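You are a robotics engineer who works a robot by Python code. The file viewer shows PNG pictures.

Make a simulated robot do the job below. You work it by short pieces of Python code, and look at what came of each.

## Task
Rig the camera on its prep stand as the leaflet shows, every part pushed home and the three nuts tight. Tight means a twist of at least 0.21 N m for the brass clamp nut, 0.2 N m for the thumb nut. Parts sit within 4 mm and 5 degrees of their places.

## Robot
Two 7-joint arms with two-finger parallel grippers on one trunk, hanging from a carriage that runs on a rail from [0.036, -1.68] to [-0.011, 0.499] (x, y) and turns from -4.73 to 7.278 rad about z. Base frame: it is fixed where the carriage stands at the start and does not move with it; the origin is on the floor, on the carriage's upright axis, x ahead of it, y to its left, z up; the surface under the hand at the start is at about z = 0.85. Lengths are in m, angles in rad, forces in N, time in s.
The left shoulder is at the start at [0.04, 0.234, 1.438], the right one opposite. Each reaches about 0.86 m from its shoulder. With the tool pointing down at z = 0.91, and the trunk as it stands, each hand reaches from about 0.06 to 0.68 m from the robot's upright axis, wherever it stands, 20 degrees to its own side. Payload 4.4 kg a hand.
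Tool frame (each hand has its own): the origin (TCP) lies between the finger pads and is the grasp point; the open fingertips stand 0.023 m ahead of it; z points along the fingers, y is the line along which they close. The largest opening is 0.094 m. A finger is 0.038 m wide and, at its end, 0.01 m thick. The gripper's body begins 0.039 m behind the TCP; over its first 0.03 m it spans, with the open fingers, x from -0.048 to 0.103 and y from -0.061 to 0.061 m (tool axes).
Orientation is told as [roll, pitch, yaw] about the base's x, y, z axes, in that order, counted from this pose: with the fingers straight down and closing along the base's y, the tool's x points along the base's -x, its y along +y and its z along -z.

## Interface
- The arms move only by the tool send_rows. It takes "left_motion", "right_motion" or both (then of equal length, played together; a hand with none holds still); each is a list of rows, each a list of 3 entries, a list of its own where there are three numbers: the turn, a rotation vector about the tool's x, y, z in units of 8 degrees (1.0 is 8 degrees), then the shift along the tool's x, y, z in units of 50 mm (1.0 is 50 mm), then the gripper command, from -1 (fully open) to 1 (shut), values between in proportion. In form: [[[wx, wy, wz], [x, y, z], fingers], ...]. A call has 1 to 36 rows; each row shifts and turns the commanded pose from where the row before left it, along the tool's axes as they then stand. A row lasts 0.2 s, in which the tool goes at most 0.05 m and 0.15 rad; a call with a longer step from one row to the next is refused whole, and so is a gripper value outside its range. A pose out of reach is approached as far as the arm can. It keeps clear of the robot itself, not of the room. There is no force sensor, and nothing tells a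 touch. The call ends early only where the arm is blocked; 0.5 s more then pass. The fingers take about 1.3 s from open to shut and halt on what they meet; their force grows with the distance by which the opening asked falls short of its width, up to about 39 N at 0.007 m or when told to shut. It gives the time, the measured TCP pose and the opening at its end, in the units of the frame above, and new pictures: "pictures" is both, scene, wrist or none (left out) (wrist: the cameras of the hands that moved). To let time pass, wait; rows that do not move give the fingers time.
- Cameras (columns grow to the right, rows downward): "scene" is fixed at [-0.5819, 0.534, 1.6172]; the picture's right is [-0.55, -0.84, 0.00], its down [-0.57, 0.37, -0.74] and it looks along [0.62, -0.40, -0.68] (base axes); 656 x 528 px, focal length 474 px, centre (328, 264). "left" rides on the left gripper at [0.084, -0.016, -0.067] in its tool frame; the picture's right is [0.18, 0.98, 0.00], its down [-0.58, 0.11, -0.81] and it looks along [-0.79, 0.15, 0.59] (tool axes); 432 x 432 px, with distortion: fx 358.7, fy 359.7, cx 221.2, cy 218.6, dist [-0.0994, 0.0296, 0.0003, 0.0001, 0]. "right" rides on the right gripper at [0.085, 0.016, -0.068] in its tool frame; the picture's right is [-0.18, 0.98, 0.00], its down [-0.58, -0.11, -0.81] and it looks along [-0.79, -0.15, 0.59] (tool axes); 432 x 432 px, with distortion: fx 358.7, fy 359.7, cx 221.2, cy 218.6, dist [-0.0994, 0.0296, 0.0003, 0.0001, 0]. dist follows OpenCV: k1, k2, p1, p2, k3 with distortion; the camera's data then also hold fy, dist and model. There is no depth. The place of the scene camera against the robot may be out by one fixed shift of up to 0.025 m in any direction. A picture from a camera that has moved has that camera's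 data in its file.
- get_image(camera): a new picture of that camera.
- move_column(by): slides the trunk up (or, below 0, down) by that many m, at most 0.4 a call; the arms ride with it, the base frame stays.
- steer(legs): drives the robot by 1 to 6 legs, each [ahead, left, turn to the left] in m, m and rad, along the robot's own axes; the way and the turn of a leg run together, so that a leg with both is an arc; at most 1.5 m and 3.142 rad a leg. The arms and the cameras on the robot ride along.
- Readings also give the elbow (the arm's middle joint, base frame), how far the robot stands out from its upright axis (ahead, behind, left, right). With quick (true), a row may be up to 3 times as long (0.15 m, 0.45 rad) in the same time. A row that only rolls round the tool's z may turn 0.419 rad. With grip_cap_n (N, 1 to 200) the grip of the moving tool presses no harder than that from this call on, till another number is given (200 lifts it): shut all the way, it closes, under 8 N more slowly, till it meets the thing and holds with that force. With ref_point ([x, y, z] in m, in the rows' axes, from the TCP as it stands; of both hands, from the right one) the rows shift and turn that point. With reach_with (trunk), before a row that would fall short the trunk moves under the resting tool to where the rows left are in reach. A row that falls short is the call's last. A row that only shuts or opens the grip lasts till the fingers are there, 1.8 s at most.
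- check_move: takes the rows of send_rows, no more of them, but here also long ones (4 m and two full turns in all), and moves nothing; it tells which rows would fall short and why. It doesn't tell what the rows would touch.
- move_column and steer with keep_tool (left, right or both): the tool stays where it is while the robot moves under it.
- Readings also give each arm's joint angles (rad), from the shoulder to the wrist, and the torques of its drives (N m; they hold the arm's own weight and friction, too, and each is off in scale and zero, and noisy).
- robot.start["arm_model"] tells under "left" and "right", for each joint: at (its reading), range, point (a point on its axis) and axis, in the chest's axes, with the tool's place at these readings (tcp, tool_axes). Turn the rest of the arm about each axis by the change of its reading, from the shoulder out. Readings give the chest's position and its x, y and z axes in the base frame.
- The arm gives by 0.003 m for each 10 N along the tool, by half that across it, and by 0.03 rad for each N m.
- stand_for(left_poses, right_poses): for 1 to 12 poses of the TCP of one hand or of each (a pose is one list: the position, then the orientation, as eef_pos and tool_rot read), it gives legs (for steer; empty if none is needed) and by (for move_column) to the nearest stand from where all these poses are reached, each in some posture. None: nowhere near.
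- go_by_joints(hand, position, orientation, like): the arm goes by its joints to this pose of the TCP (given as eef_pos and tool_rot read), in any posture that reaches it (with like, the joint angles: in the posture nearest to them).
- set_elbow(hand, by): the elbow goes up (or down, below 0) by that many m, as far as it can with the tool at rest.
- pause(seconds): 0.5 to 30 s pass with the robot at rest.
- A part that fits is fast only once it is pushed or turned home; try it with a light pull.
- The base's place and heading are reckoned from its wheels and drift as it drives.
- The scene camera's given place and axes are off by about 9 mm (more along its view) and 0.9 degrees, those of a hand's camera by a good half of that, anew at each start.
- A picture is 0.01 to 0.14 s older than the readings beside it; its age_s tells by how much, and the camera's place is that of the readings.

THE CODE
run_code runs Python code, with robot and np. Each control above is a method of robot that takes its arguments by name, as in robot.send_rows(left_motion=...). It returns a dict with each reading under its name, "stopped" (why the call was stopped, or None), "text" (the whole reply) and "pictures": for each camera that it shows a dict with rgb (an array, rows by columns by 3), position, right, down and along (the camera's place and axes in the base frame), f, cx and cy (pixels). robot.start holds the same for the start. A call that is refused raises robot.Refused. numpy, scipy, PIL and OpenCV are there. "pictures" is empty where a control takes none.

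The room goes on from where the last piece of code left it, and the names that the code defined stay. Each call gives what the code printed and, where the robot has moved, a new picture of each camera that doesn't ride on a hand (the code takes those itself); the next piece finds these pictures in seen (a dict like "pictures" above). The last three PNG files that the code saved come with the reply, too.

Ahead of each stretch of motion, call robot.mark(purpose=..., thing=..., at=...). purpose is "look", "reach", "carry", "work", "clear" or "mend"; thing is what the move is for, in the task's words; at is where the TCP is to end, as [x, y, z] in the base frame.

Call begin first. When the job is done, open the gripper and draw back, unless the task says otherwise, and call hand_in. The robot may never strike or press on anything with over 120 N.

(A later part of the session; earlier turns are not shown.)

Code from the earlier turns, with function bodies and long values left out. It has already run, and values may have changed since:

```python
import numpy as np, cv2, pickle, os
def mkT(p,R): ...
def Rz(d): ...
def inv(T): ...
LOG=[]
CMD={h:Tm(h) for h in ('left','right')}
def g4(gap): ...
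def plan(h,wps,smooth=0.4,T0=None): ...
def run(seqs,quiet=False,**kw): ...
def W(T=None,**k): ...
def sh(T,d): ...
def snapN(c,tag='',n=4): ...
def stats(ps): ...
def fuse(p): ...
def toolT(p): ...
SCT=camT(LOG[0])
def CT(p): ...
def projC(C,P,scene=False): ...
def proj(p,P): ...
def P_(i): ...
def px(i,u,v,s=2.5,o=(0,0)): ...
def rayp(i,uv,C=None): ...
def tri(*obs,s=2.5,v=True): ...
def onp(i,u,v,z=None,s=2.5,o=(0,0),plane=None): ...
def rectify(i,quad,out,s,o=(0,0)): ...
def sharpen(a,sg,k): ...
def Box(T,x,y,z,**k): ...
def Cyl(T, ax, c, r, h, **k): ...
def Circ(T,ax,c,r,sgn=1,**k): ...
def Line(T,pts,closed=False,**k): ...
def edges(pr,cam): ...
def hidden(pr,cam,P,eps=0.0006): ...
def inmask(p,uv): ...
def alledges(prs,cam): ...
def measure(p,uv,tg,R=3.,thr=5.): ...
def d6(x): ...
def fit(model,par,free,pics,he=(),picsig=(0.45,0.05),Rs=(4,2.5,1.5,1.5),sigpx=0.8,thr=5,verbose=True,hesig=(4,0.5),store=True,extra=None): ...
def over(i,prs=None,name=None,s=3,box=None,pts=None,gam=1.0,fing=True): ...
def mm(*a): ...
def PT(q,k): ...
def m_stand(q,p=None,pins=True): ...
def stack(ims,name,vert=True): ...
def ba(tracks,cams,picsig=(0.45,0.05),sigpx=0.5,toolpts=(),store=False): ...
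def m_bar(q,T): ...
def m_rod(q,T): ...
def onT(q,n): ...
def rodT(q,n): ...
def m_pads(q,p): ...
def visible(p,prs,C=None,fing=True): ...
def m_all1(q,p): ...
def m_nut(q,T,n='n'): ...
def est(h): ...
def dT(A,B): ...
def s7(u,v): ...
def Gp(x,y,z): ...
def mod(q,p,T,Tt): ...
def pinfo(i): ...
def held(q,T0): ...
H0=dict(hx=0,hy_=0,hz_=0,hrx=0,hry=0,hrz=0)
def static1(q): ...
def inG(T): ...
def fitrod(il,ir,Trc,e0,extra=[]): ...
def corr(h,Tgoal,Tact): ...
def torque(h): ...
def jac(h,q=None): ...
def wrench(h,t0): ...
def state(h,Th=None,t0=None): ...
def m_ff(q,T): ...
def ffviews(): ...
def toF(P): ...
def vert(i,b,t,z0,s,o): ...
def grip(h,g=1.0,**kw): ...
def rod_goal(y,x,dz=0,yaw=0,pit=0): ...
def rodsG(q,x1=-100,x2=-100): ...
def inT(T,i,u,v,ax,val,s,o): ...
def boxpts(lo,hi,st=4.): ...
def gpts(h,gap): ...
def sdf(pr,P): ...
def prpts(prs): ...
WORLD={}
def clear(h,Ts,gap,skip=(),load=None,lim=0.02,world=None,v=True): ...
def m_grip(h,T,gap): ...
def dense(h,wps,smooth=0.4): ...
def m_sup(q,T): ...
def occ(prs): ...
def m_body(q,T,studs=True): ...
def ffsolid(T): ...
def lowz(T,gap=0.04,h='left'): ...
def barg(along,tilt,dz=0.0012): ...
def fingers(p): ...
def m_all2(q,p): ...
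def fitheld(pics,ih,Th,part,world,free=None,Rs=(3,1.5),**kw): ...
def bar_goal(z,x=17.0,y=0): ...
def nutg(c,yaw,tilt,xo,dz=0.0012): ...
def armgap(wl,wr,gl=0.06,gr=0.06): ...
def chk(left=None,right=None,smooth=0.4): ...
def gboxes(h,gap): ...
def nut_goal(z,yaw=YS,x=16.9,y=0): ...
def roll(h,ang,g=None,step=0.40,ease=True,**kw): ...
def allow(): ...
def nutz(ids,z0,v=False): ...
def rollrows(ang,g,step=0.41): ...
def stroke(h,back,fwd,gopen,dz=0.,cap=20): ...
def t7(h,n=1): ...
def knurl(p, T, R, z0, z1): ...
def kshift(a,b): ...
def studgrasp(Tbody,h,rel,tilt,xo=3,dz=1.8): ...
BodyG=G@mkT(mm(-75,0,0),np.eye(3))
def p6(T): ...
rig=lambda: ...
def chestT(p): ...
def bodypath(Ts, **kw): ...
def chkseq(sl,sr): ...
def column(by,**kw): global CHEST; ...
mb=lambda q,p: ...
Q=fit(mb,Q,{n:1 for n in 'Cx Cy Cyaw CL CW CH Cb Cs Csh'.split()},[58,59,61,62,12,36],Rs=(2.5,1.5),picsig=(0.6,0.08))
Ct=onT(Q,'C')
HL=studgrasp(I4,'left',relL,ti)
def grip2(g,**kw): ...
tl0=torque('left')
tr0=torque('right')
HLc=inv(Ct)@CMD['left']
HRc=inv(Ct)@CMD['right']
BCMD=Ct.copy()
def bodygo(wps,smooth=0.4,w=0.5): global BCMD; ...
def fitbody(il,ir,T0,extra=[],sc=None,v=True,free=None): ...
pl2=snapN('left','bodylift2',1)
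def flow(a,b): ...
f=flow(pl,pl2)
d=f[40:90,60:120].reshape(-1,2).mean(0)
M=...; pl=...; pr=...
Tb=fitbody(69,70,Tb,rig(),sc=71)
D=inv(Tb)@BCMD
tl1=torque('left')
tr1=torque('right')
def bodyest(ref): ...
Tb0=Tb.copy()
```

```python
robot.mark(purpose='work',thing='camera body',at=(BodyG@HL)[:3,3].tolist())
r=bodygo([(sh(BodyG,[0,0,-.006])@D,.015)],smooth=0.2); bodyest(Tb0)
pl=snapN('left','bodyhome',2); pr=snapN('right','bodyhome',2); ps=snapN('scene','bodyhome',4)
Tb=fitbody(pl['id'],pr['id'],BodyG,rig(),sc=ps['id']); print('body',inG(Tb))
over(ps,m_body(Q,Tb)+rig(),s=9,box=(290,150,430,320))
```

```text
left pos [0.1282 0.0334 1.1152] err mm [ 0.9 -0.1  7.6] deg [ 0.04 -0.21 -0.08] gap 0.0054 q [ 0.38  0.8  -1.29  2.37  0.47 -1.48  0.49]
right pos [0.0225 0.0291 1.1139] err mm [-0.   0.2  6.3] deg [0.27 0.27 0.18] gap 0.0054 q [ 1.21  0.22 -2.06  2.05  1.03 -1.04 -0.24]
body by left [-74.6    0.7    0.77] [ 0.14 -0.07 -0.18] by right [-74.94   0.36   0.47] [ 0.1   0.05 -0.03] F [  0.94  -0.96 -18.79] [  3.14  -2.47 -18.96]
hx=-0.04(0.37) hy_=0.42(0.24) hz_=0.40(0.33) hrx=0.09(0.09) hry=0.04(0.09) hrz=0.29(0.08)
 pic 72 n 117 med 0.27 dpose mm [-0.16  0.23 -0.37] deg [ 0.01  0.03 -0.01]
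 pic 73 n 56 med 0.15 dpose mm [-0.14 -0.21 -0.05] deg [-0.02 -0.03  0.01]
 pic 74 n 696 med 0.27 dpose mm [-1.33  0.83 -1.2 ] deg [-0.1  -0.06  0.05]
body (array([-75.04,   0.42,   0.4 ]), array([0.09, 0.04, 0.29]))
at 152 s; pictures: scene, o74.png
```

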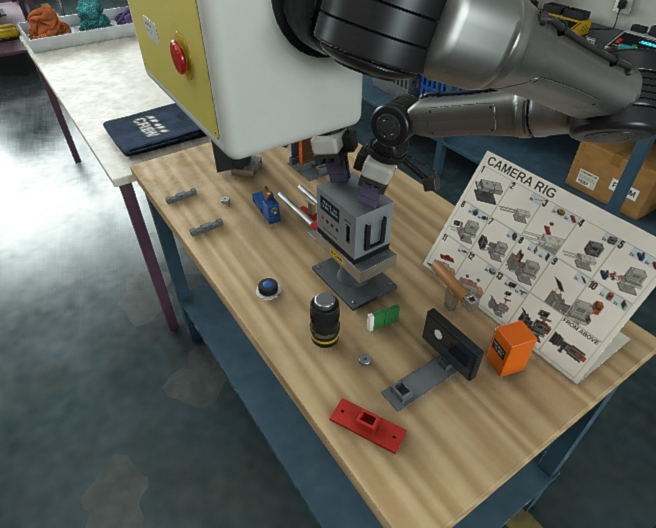

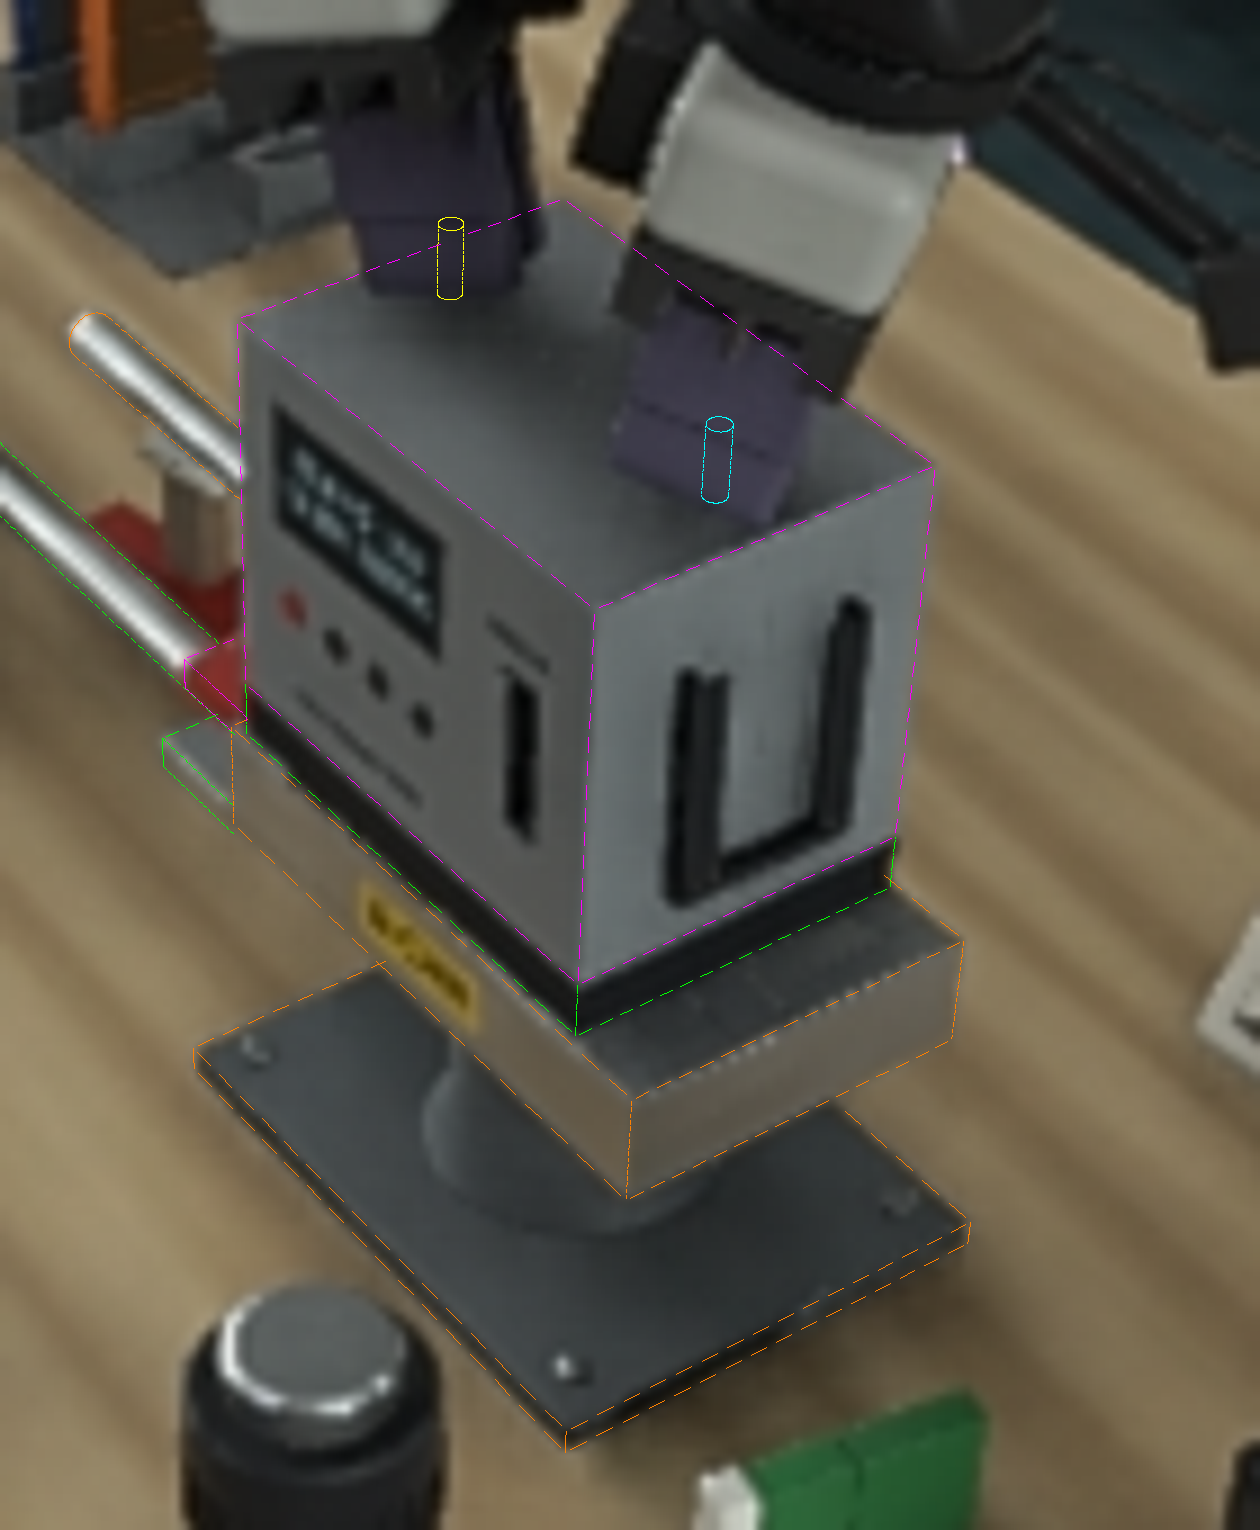

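```python
r=bodygo([(sh(BodyG,[0,0,.0045])@D,.02)],smooth=0.2); bodyest(Tb0)
```

```text
left pos [0.1278 0.0348 1.1161] err mm [ 0.5  1.3 -2. ] deg [ 0.13 -0.14 -0.04] gap 0.0054 q [ 0.38  0.8  -1.29  2.38  0.48 -1.48  0.49]
right pos [0.0241 0.0283 1.1164] err mm [ 1.6 -0.6 -1.7] deg [0.2  0.36 0.12] gap 0.0054 q [ 1.22  0.22 -2.06  2.05  1.04 -1.04 -0.24]
body by left [-74.79   1.97   2.28] [ 0.27 -0.01 -0.13] by right [-74.39  -0.19   2.96] [ 0.14  0.18 -0.01] F [ 0.06 -0.29  2.95] [-1.87 -1.76  2.62]
at 153 s; pictures: scene
```

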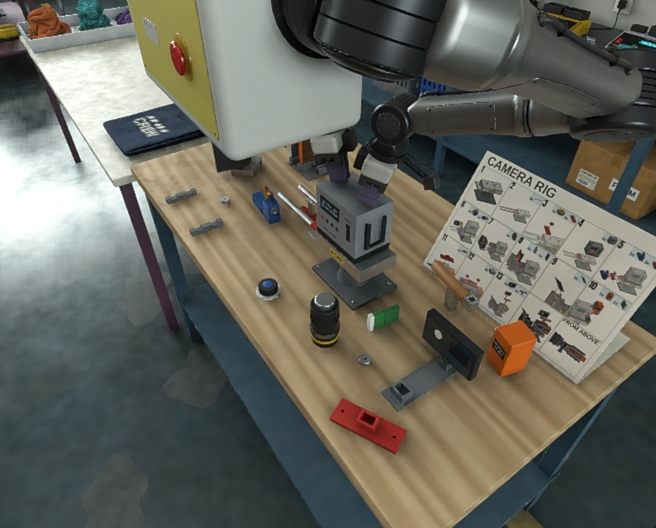

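```python
pl=snapN('left','bodypull',2); pr=snapN('right','bodypull',2); ps=snapN('scene','bodypull',4)
Tb2=fitbody(pl['id'],pr['id'],Tb,rig(),sc=ps['id']); print('body',inG(Tb2))
def shiftpatch(a,b,box):
    A=a['rgb'][box[1]:box[3],box[0]:box[2]].astype(np.float32).mean(2); B=b['rgb'][box[1]:box[3],box[0]:box[2]].astype(np.float32).mean(2)
    Wm=np.eye(2,3,dtype=np.float32); cc,Wm=cv2.findTransformECC(A,B,Wm,cv2.MOTION_TRANSLATION,(3,100,1e-6),None,1); return np.round(Wm[:,2],2)
print('body face shift px',shiftpatch(LOG[74],ps,(322,200,385,252)),'stand',shiftpatch(LOG[74],ps,(315,270,395,310)))
```

```text
hx=0.35(0.37) hy_=0.30(0.24) hz_=1.66(0.33) hrx=-0.01(0.09) hry=0.02(0.08) hrz=0.29(0.08)
 pic 75 n 121 med 0.18 dpose mm [ 0.25 -0.28 -0.37] deg [-0.02 -0.    0.01]
 pic 76 n 54 med 0.19 dpose mm [-0.69 -0.28 -0.12] deg [-0.01  0.02  0.01]
 pic 77 n 686 med 0.28 dpose mm [0.64 0.46 0.01] deg [-0.01  0.02 -0.03]
body (array([-74.69,   0.71,   2.06]), array([0.08, 0.06, 0.58]))
body face shift px [-0.02 -0.62] stand [-0.01 -0.01]
at 153 s; pictures: none, as the robot has not moved
```

```python
r=bodygo([(sh(BodyG,[0,0,-.0115])@D,.025)],smooth=0.2); bodyest(Tb0)
ps1=snapN('scene','bodypress',4); print('body face shift px',shiftpatch(LOG[74],ps1,(322,200,385,252)))
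r=bodygo([(sh(BodyG,[0,0,.0045])@D,.03)],smooth=0.2); bodyest(Tb0)
ps2=snapN('scene','bodypull2',4); print('body face shift px',shiftpatch(LOG[74],ps2,(322,200,385,252)))
```

```text
left pos [0.1279 0.0337 1.1127] err mm [ 0.6  0.2 10.6] deg [-0.2   0.11 -0.25] gap 0.0053 q [ 0.38  0.8  -1.31  2.37  0.46 -1.46  0.49]
right pos [0.0232 0.0289 1.1126] err mm [ 0.7  0.  10.5] deg [0.02 0.14 0.17] gap 0.0051 q [ 1.21  0.22 -2.06  2.04  1.03 -1.03 -0.24]
body by left [-75.8    0.92  -1.73] [-0.01  0.23 -0.38] by right [-74.25  -0.07  -1.19] [-0.03 -0.06  0.01] F [ -2.41  -4.83 -34.16] [  3.28  -5.4  -31.53]
body face shift px [-0.  0.]
left pos [0.1288 0.0329 1.117 ] err mm [ 1.5 -0.6 -1.1] deg [-0.02 -0.04 -0.09] gap 0.0051 q [ 0.39  0.8  -1.3   2.38  0.48 -1.48  0.49]
right pos [0.0233 0.0303 1.1187] err mm [0.8 1.4 0.6] deg [0.02 0.51 0.05] gap 0.0056 q [ 1.22  0.22 -2.06  2.05  1.04 -1.05 -0.24]
body by left [-74.28   0.33   3.01] [ 0.18  0.08 -0.13] by right [-74.77   0.49   4.7 ] [-0.02  0.29 -0.08] F [-0.02 -0.25  0.  ] [-1.36  0.47  1.61]
body face shift px [-0.12 -1.91]
at 155 s; pictures: scene
```

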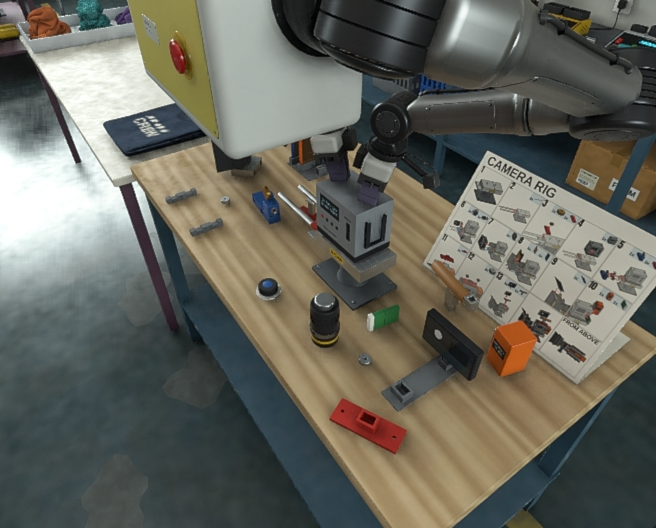

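```python
r=bodygo([(sh(BodyG,[0,0,-.0032])@D,.02)],smooth=0.2); bodyest(Tb0)
robot.mark(purpose='clear',thing='camera body',at=CMD['left'][:3,3].tolist())
grip2(g4(0.03))
ps2=snapN('scene','bodyrel',4); print('body face shift px',shiftpatch(LOG[74],ps2,(322,200,385,252)))
stack([over(3,None,s=8,box=(220,265,330,360),name=False,gam=.7),over(12,None,s=9,box=(110,215,210,275),name=False,gam=.7)],'a.png',vert=False)
stack([over(62,None,s=6,box=(0,270,130,375),name=False,gam=.7),over(60,None,s=16,box=(322,178,388,212),name=False,gam=.7)],'b.png',vert=False)
stack([over(27,None,s=9,box=(265,225,365,275),name=False,gam=.7),over(36,None,s=9,box=(255,230,345,270),name=False,gam=.7)],'c.png',vert=False)
```

```text
left pos [0.1271 0.0346 1.1114] err mm [-0.2  1.1  1. ] deg [ 0.12 -0.22 -0.03] gap 0.0051 q [ 0.38  0.79 -1.3   2.37  0.47 -1.47  0.49]
right pos [0.0231 0.0286 1.1125] err mm [ 0.6 -0.3  2.1] deg [0.15 0.25 0.1 ] gap 0.0056 q [ 1.21  0.22 -2.06  2.04  1.03 -1.04 -0.24]
body by left [-75.3    1.65  -2.57] [ 0.21 -0.13 -0.17] by right [-74.55  -0.42  -0.82] [ 0.06  0.04 -0.09] F [ 0.85  2.77 -4.58] [  2.63  -3.01 -11.86]
gaps 0.0292 0.0288
body face shift px [0.11 0.25]
at 157 s; pictures: scene, a.png, b.png, c.png
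```

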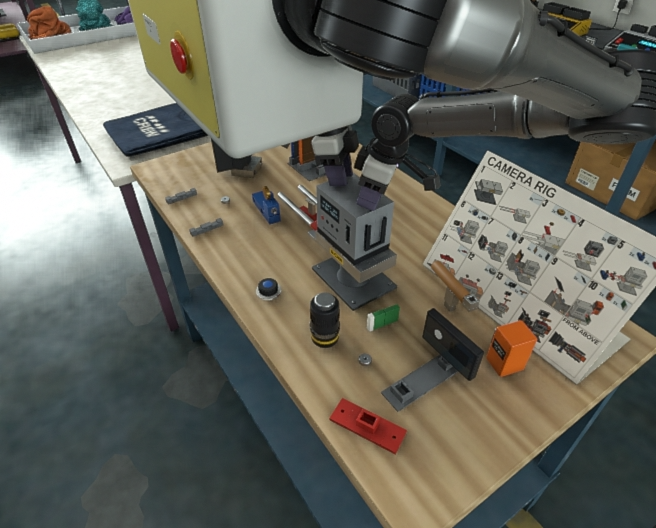

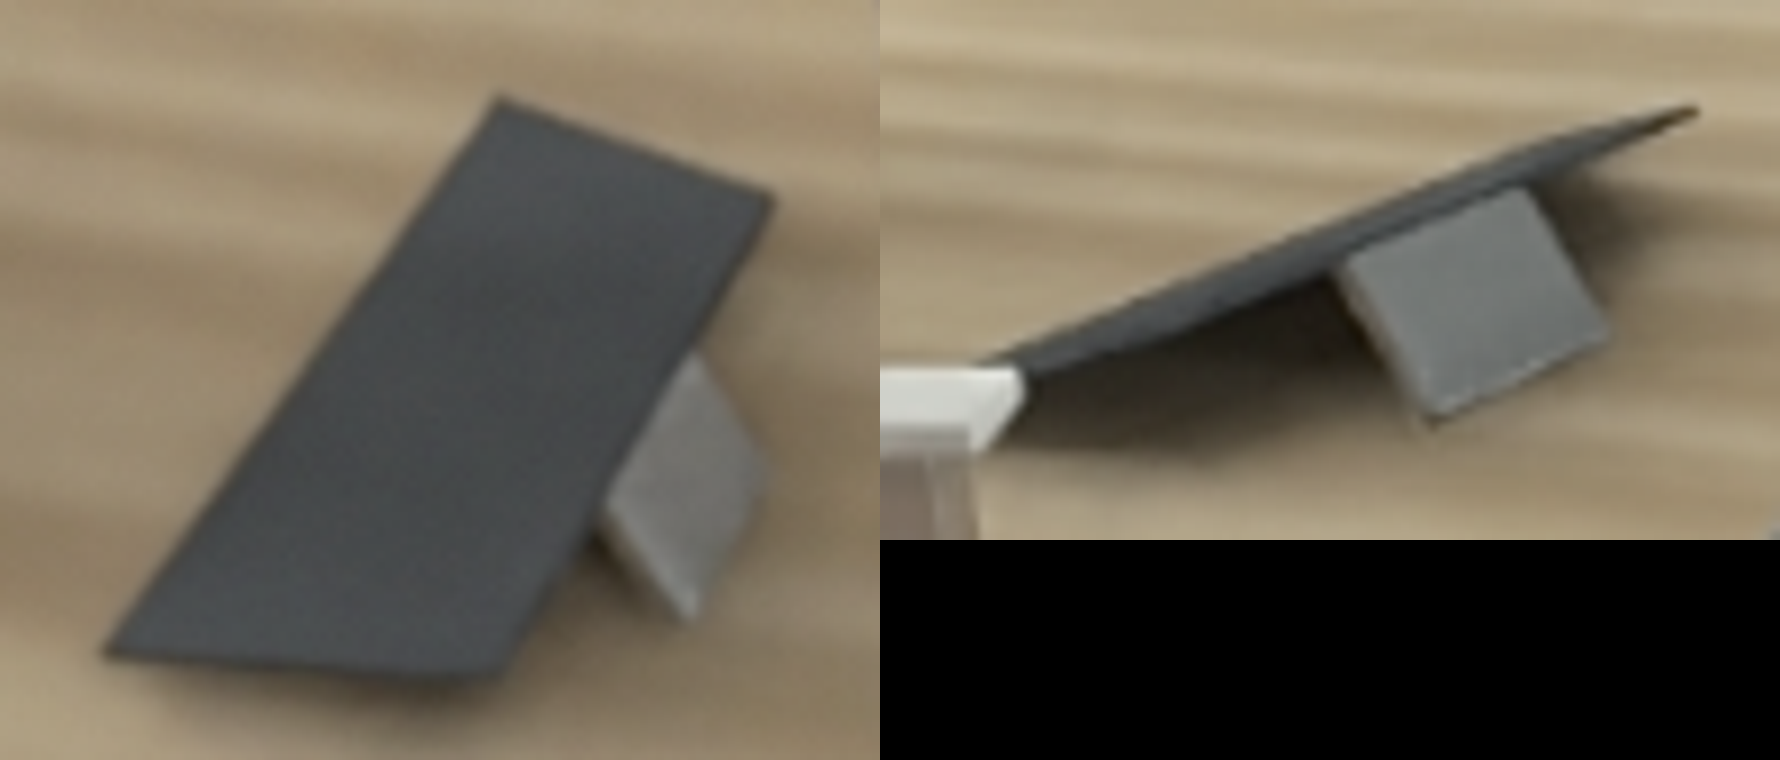

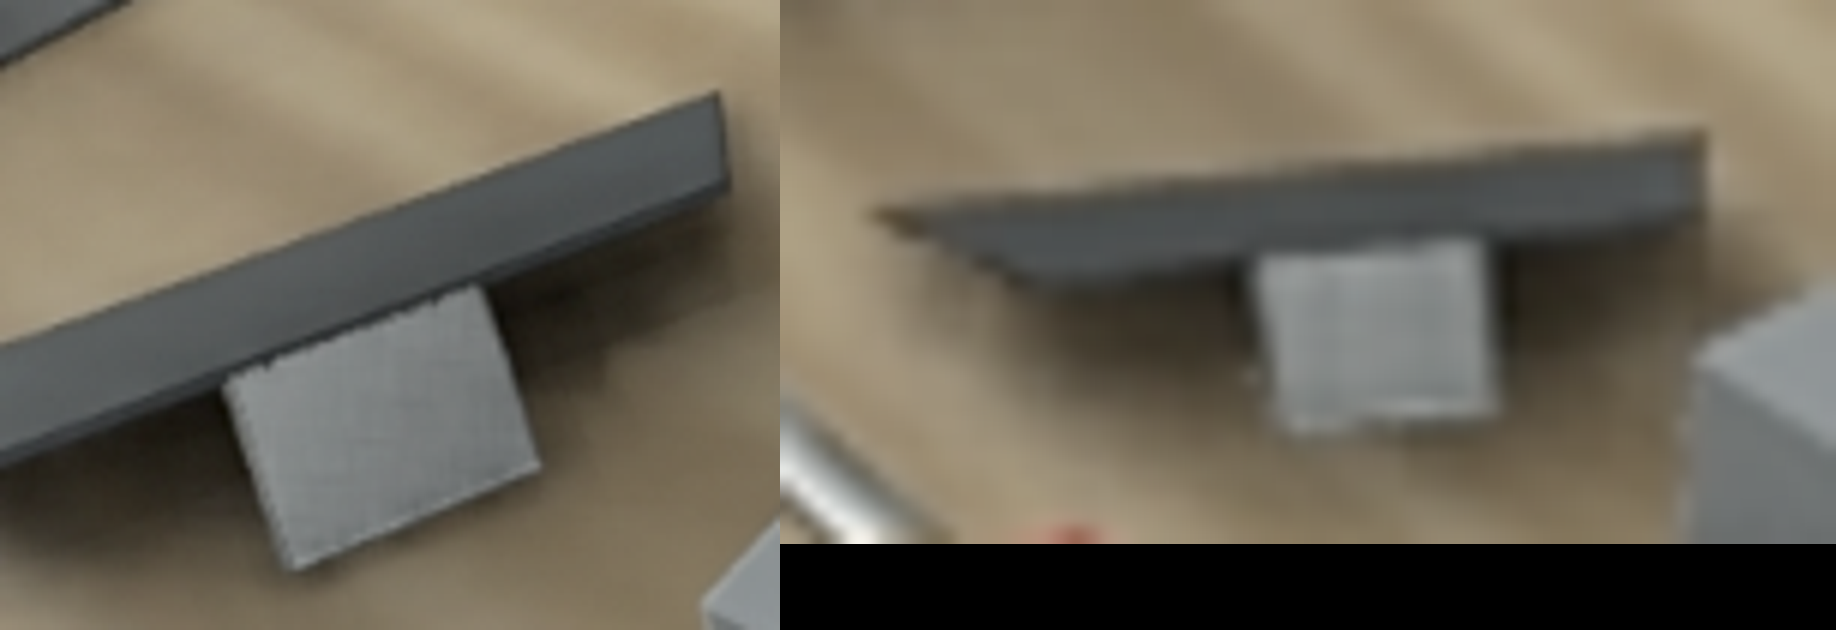

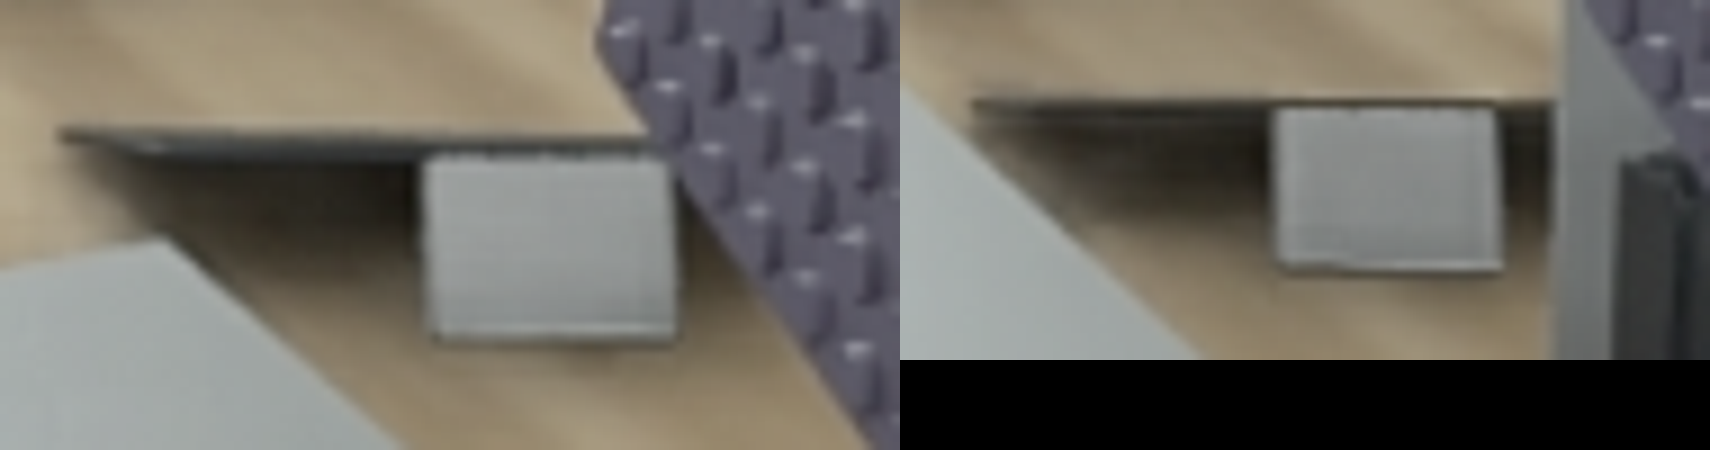

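```python
import inspect
print(Q)
print(list(WORLD))
for i,p in enumerate(LOG):
    if p['cam']=='scene': print(i,'scene',p.get('tag'))
    else:
        C=CT(p); print(i,p['cam'],p.get('tag'),np.round(C[:3,3],3),np.round(C[:3,2],2))
p=snapN('scene','s',4); print(p['id'])
over(p,None,'a.png',s=2.9,box=(0,0,656,528))
import dis
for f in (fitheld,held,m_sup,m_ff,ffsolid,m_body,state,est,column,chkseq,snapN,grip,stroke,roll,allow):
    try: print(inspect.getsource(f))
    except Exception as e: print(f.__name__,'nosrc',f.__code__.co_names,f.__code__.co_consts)
```

```text
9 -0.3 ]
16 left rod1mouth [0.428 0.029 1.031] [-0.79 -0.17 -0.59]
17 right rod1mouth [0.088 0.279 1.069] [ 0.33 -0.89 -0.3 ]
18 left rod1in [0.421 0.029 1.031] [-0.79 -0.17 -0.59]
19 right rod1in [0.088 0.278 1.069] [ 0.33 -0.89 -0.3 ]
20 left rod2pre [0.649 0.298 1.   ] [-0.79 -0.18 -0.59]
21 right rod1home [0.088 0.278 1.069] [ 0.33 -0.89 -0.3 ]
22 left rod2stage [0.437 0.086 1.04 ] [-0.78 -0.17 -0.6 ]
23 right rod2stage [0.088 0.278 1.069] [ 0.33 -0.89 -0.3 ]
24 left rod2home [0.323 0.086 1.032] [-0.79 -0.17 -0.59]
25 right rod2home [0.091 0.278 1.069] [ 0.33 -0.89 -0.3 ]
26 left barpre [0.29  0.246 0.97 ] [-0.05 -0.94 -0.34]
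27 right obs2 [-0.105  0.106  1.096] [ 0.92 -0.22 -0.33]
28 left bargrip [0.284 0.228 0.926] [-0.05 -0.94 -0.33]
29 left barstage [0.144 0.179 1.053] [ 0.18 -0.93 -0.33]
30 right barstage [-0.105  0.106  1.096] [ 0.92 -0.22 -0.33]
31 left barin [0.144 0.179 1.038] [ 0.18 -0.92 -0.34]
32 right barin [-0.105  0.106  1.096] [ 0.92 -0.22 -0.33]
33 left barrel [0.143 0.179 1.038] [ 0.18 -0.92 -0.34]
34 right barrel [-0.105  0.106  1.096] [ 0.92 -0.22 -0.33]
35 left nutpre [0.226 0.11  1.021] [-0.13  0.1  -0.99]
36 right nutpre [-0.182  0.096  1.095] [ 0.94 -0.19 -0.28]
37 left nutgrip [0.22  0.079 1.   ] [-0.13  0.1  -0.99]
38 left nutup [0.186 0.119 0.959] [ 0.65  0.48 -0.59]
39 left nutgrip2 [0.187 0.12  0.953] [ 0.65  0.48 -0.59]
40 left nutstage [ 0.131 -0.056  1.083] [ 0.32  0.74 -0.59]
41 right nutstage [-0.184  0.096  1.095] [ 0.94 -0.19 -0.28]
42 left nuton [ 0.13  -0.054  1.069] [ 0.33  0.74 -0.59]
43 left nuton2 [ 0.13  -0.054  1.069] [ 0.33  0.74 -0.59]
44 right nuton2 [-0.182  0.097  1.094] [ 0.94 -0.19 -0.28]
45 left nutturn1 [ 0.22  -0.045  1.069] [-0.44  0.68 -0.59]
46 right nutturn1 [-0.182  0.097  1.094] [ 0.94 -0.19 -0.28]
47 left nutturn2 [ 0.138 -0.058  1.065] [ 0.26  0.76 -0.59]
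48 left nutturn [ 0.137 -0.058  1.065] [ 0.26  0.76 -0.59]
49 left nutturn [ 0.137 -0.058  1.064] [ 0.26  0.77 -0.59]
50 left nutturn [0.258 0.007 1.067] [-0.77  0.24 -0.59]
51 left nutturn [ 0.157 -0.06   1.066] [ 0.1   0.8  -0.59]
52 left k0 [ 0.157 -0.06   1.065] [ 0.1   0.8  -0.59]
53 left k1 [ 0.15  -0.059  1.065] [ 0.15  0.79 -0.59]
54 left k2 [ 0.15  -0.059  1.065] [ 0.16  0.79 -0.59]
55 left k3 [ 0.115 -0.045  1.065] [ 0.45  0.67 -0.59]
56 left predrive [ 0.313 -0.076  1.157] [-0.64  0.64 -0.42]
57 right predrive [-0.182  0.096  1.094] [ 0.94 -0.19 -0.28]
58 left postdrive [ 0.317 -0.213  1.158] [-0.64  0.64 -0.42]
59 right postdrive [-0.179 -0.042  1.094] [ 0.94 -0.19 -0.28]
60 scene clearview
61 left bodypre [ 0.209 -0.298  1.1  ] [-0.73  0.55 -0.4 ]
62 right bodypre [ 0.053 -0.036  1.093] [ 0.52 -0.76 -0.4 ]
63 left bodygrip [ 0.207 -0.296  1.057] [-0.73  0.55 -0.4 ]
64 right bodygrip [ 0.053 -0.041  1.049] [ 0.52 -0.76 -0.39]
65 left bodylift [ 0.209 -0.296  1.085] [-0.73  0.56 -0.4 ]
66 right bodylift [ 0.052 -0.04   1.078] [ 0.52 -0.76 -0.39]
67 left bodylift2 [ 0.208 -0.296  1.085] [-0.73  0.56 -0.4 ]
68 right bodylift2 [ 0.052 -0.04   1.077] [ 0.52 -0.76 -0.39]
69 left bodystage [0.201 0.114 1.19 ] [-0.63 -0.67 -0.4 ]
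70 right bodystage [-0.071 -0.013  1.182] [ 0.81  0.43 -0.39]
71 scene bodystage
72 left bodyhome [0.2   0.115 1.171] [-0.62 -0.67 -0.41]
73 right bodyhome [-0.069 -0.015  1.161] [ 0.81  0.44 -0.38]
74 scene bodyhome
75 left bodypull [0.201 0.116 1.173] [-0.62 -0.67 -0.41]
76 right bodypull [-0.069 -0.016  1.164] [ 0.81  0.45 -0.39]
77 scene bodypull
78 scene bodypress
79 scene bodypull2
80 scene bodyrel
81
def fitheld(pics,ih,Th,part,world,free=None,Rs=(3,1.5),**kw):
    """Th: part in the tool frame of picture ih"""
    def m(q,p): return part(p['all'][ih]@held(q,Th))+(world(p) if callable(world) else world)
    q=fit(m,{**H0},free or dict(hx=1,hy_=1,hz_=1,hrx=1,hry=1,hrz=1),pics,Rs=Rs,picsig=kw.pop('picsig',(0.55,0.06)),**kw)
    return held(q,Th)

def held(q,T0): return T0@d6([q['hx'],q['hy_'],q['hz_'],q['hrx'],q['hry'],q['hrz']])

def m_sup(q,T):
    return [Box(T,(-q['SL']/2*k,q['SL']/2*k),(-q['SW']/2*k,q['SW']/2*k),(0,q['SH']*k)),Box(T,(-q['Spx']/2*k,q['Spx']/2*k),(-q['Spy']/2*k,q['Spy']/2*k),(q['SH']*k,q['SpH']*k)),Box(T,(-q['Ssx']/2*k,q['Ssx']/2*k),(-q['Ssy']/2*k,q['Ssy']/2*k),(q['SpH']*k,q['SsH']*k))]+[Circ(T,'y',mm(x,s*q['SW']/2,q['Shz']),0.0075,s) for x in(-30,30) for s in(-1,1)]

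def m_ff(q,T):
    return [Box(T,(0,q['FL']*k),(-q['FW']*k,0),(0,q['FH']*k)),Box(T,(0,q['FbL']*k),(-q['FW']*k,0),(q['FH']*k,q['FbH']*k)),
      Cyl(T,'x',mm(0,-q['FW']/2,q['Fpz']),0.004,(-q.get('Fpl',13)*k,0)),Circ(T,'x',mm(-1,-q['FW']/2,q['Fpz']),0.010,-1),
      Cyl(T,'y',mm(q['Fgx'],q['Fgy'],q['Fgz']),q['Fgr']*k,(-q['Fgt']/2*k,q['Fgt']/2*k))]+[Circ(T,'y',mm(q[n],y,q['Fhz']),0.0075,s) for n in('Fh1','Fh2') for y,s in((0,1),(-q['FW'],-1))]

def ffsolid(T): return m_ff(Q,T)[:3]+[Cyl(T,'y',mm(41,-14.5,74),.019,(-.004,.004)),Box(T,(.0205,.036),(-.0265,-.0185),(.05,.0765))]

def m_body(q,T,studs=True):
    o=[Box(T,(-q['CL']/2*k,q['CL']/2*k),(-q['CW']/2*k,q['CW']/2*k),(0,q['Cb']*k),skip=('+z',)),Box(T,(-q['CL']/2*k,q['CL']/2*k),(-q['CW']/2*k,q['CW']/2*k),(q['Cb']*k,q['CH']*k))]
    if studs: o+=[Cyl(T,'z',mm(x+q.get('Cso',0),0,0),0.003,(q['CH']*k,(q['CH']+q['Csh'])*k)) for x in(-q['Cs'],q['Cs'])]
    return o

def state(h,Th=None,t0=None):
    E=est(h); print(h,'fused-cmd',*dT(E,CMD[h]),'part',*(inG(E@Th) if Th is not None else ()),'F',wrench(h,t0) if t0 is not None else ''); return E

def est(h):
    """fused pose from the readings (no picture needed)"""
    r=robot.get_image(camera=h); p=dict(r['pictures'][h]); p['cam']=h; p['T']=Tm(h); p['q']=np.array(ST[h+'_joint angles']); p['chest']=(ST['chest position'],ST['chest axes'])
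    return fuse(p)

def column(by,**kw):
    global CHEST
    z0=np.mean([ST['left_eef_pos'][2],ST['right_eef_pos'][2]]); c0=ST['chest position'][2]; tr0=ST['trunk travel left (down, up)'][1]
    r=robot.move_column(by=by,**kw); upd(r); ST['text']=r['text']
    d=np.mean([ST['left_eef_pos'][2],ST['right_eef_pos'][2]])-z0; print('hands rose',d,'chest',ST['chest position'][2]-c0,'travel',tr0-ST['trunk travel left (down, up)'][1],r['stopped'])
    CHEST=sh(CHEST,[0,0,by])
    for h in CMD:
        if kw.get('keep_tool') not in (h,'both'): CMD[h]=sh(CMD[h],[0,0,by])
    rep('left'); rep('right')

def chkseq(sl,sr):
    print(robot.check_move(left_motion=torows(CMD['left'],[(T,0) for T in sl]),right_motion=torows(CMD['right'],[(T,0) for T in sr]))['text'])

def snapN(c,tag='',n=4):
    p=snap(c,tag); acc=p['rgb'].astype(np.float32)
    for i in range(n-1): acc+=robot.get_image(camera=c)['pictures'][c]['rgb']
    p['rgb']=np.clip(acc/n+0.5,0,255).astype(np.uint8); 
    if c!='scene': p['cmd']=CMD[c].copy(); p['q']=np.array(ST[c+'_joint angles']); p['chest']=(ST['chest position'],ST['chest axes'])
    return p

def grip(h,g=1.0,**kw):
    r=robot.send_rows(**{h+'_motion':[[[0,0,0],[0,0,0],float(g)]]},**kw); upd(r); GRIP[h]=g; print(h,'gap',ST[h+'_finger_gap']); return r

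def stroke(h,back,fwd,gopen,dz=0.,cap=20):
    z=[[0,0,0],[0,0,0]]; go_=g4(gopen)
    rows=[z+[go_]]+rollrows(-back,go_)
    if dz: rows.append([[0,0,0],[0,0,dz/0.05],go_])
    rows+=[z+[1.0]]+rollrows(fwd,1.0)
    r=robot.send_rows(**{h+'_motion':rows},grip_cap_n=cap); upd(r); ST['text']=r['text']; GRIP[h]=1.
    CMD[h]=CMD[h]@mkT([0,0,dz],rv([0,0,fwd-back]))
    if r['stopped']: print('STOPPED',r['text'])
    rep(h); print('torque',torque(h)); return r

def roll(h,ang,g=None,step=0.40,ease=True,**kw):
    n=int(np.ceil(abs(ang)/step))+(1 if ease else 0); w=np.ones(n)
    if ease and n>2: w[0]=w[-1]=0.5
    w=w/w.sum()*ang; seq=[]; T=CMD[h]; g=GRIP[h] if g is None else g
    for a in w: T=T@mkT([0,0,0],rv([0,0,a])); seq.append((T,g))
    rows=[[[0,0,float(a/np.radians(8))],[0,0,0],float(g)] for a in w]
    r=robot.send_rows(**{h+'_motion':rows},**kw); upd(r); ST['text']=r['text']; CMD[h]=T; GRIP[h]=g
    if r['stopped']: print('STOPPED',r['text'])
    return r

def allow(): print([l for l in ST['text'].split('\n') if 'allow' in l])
at 157 s; pictures: a.png
```

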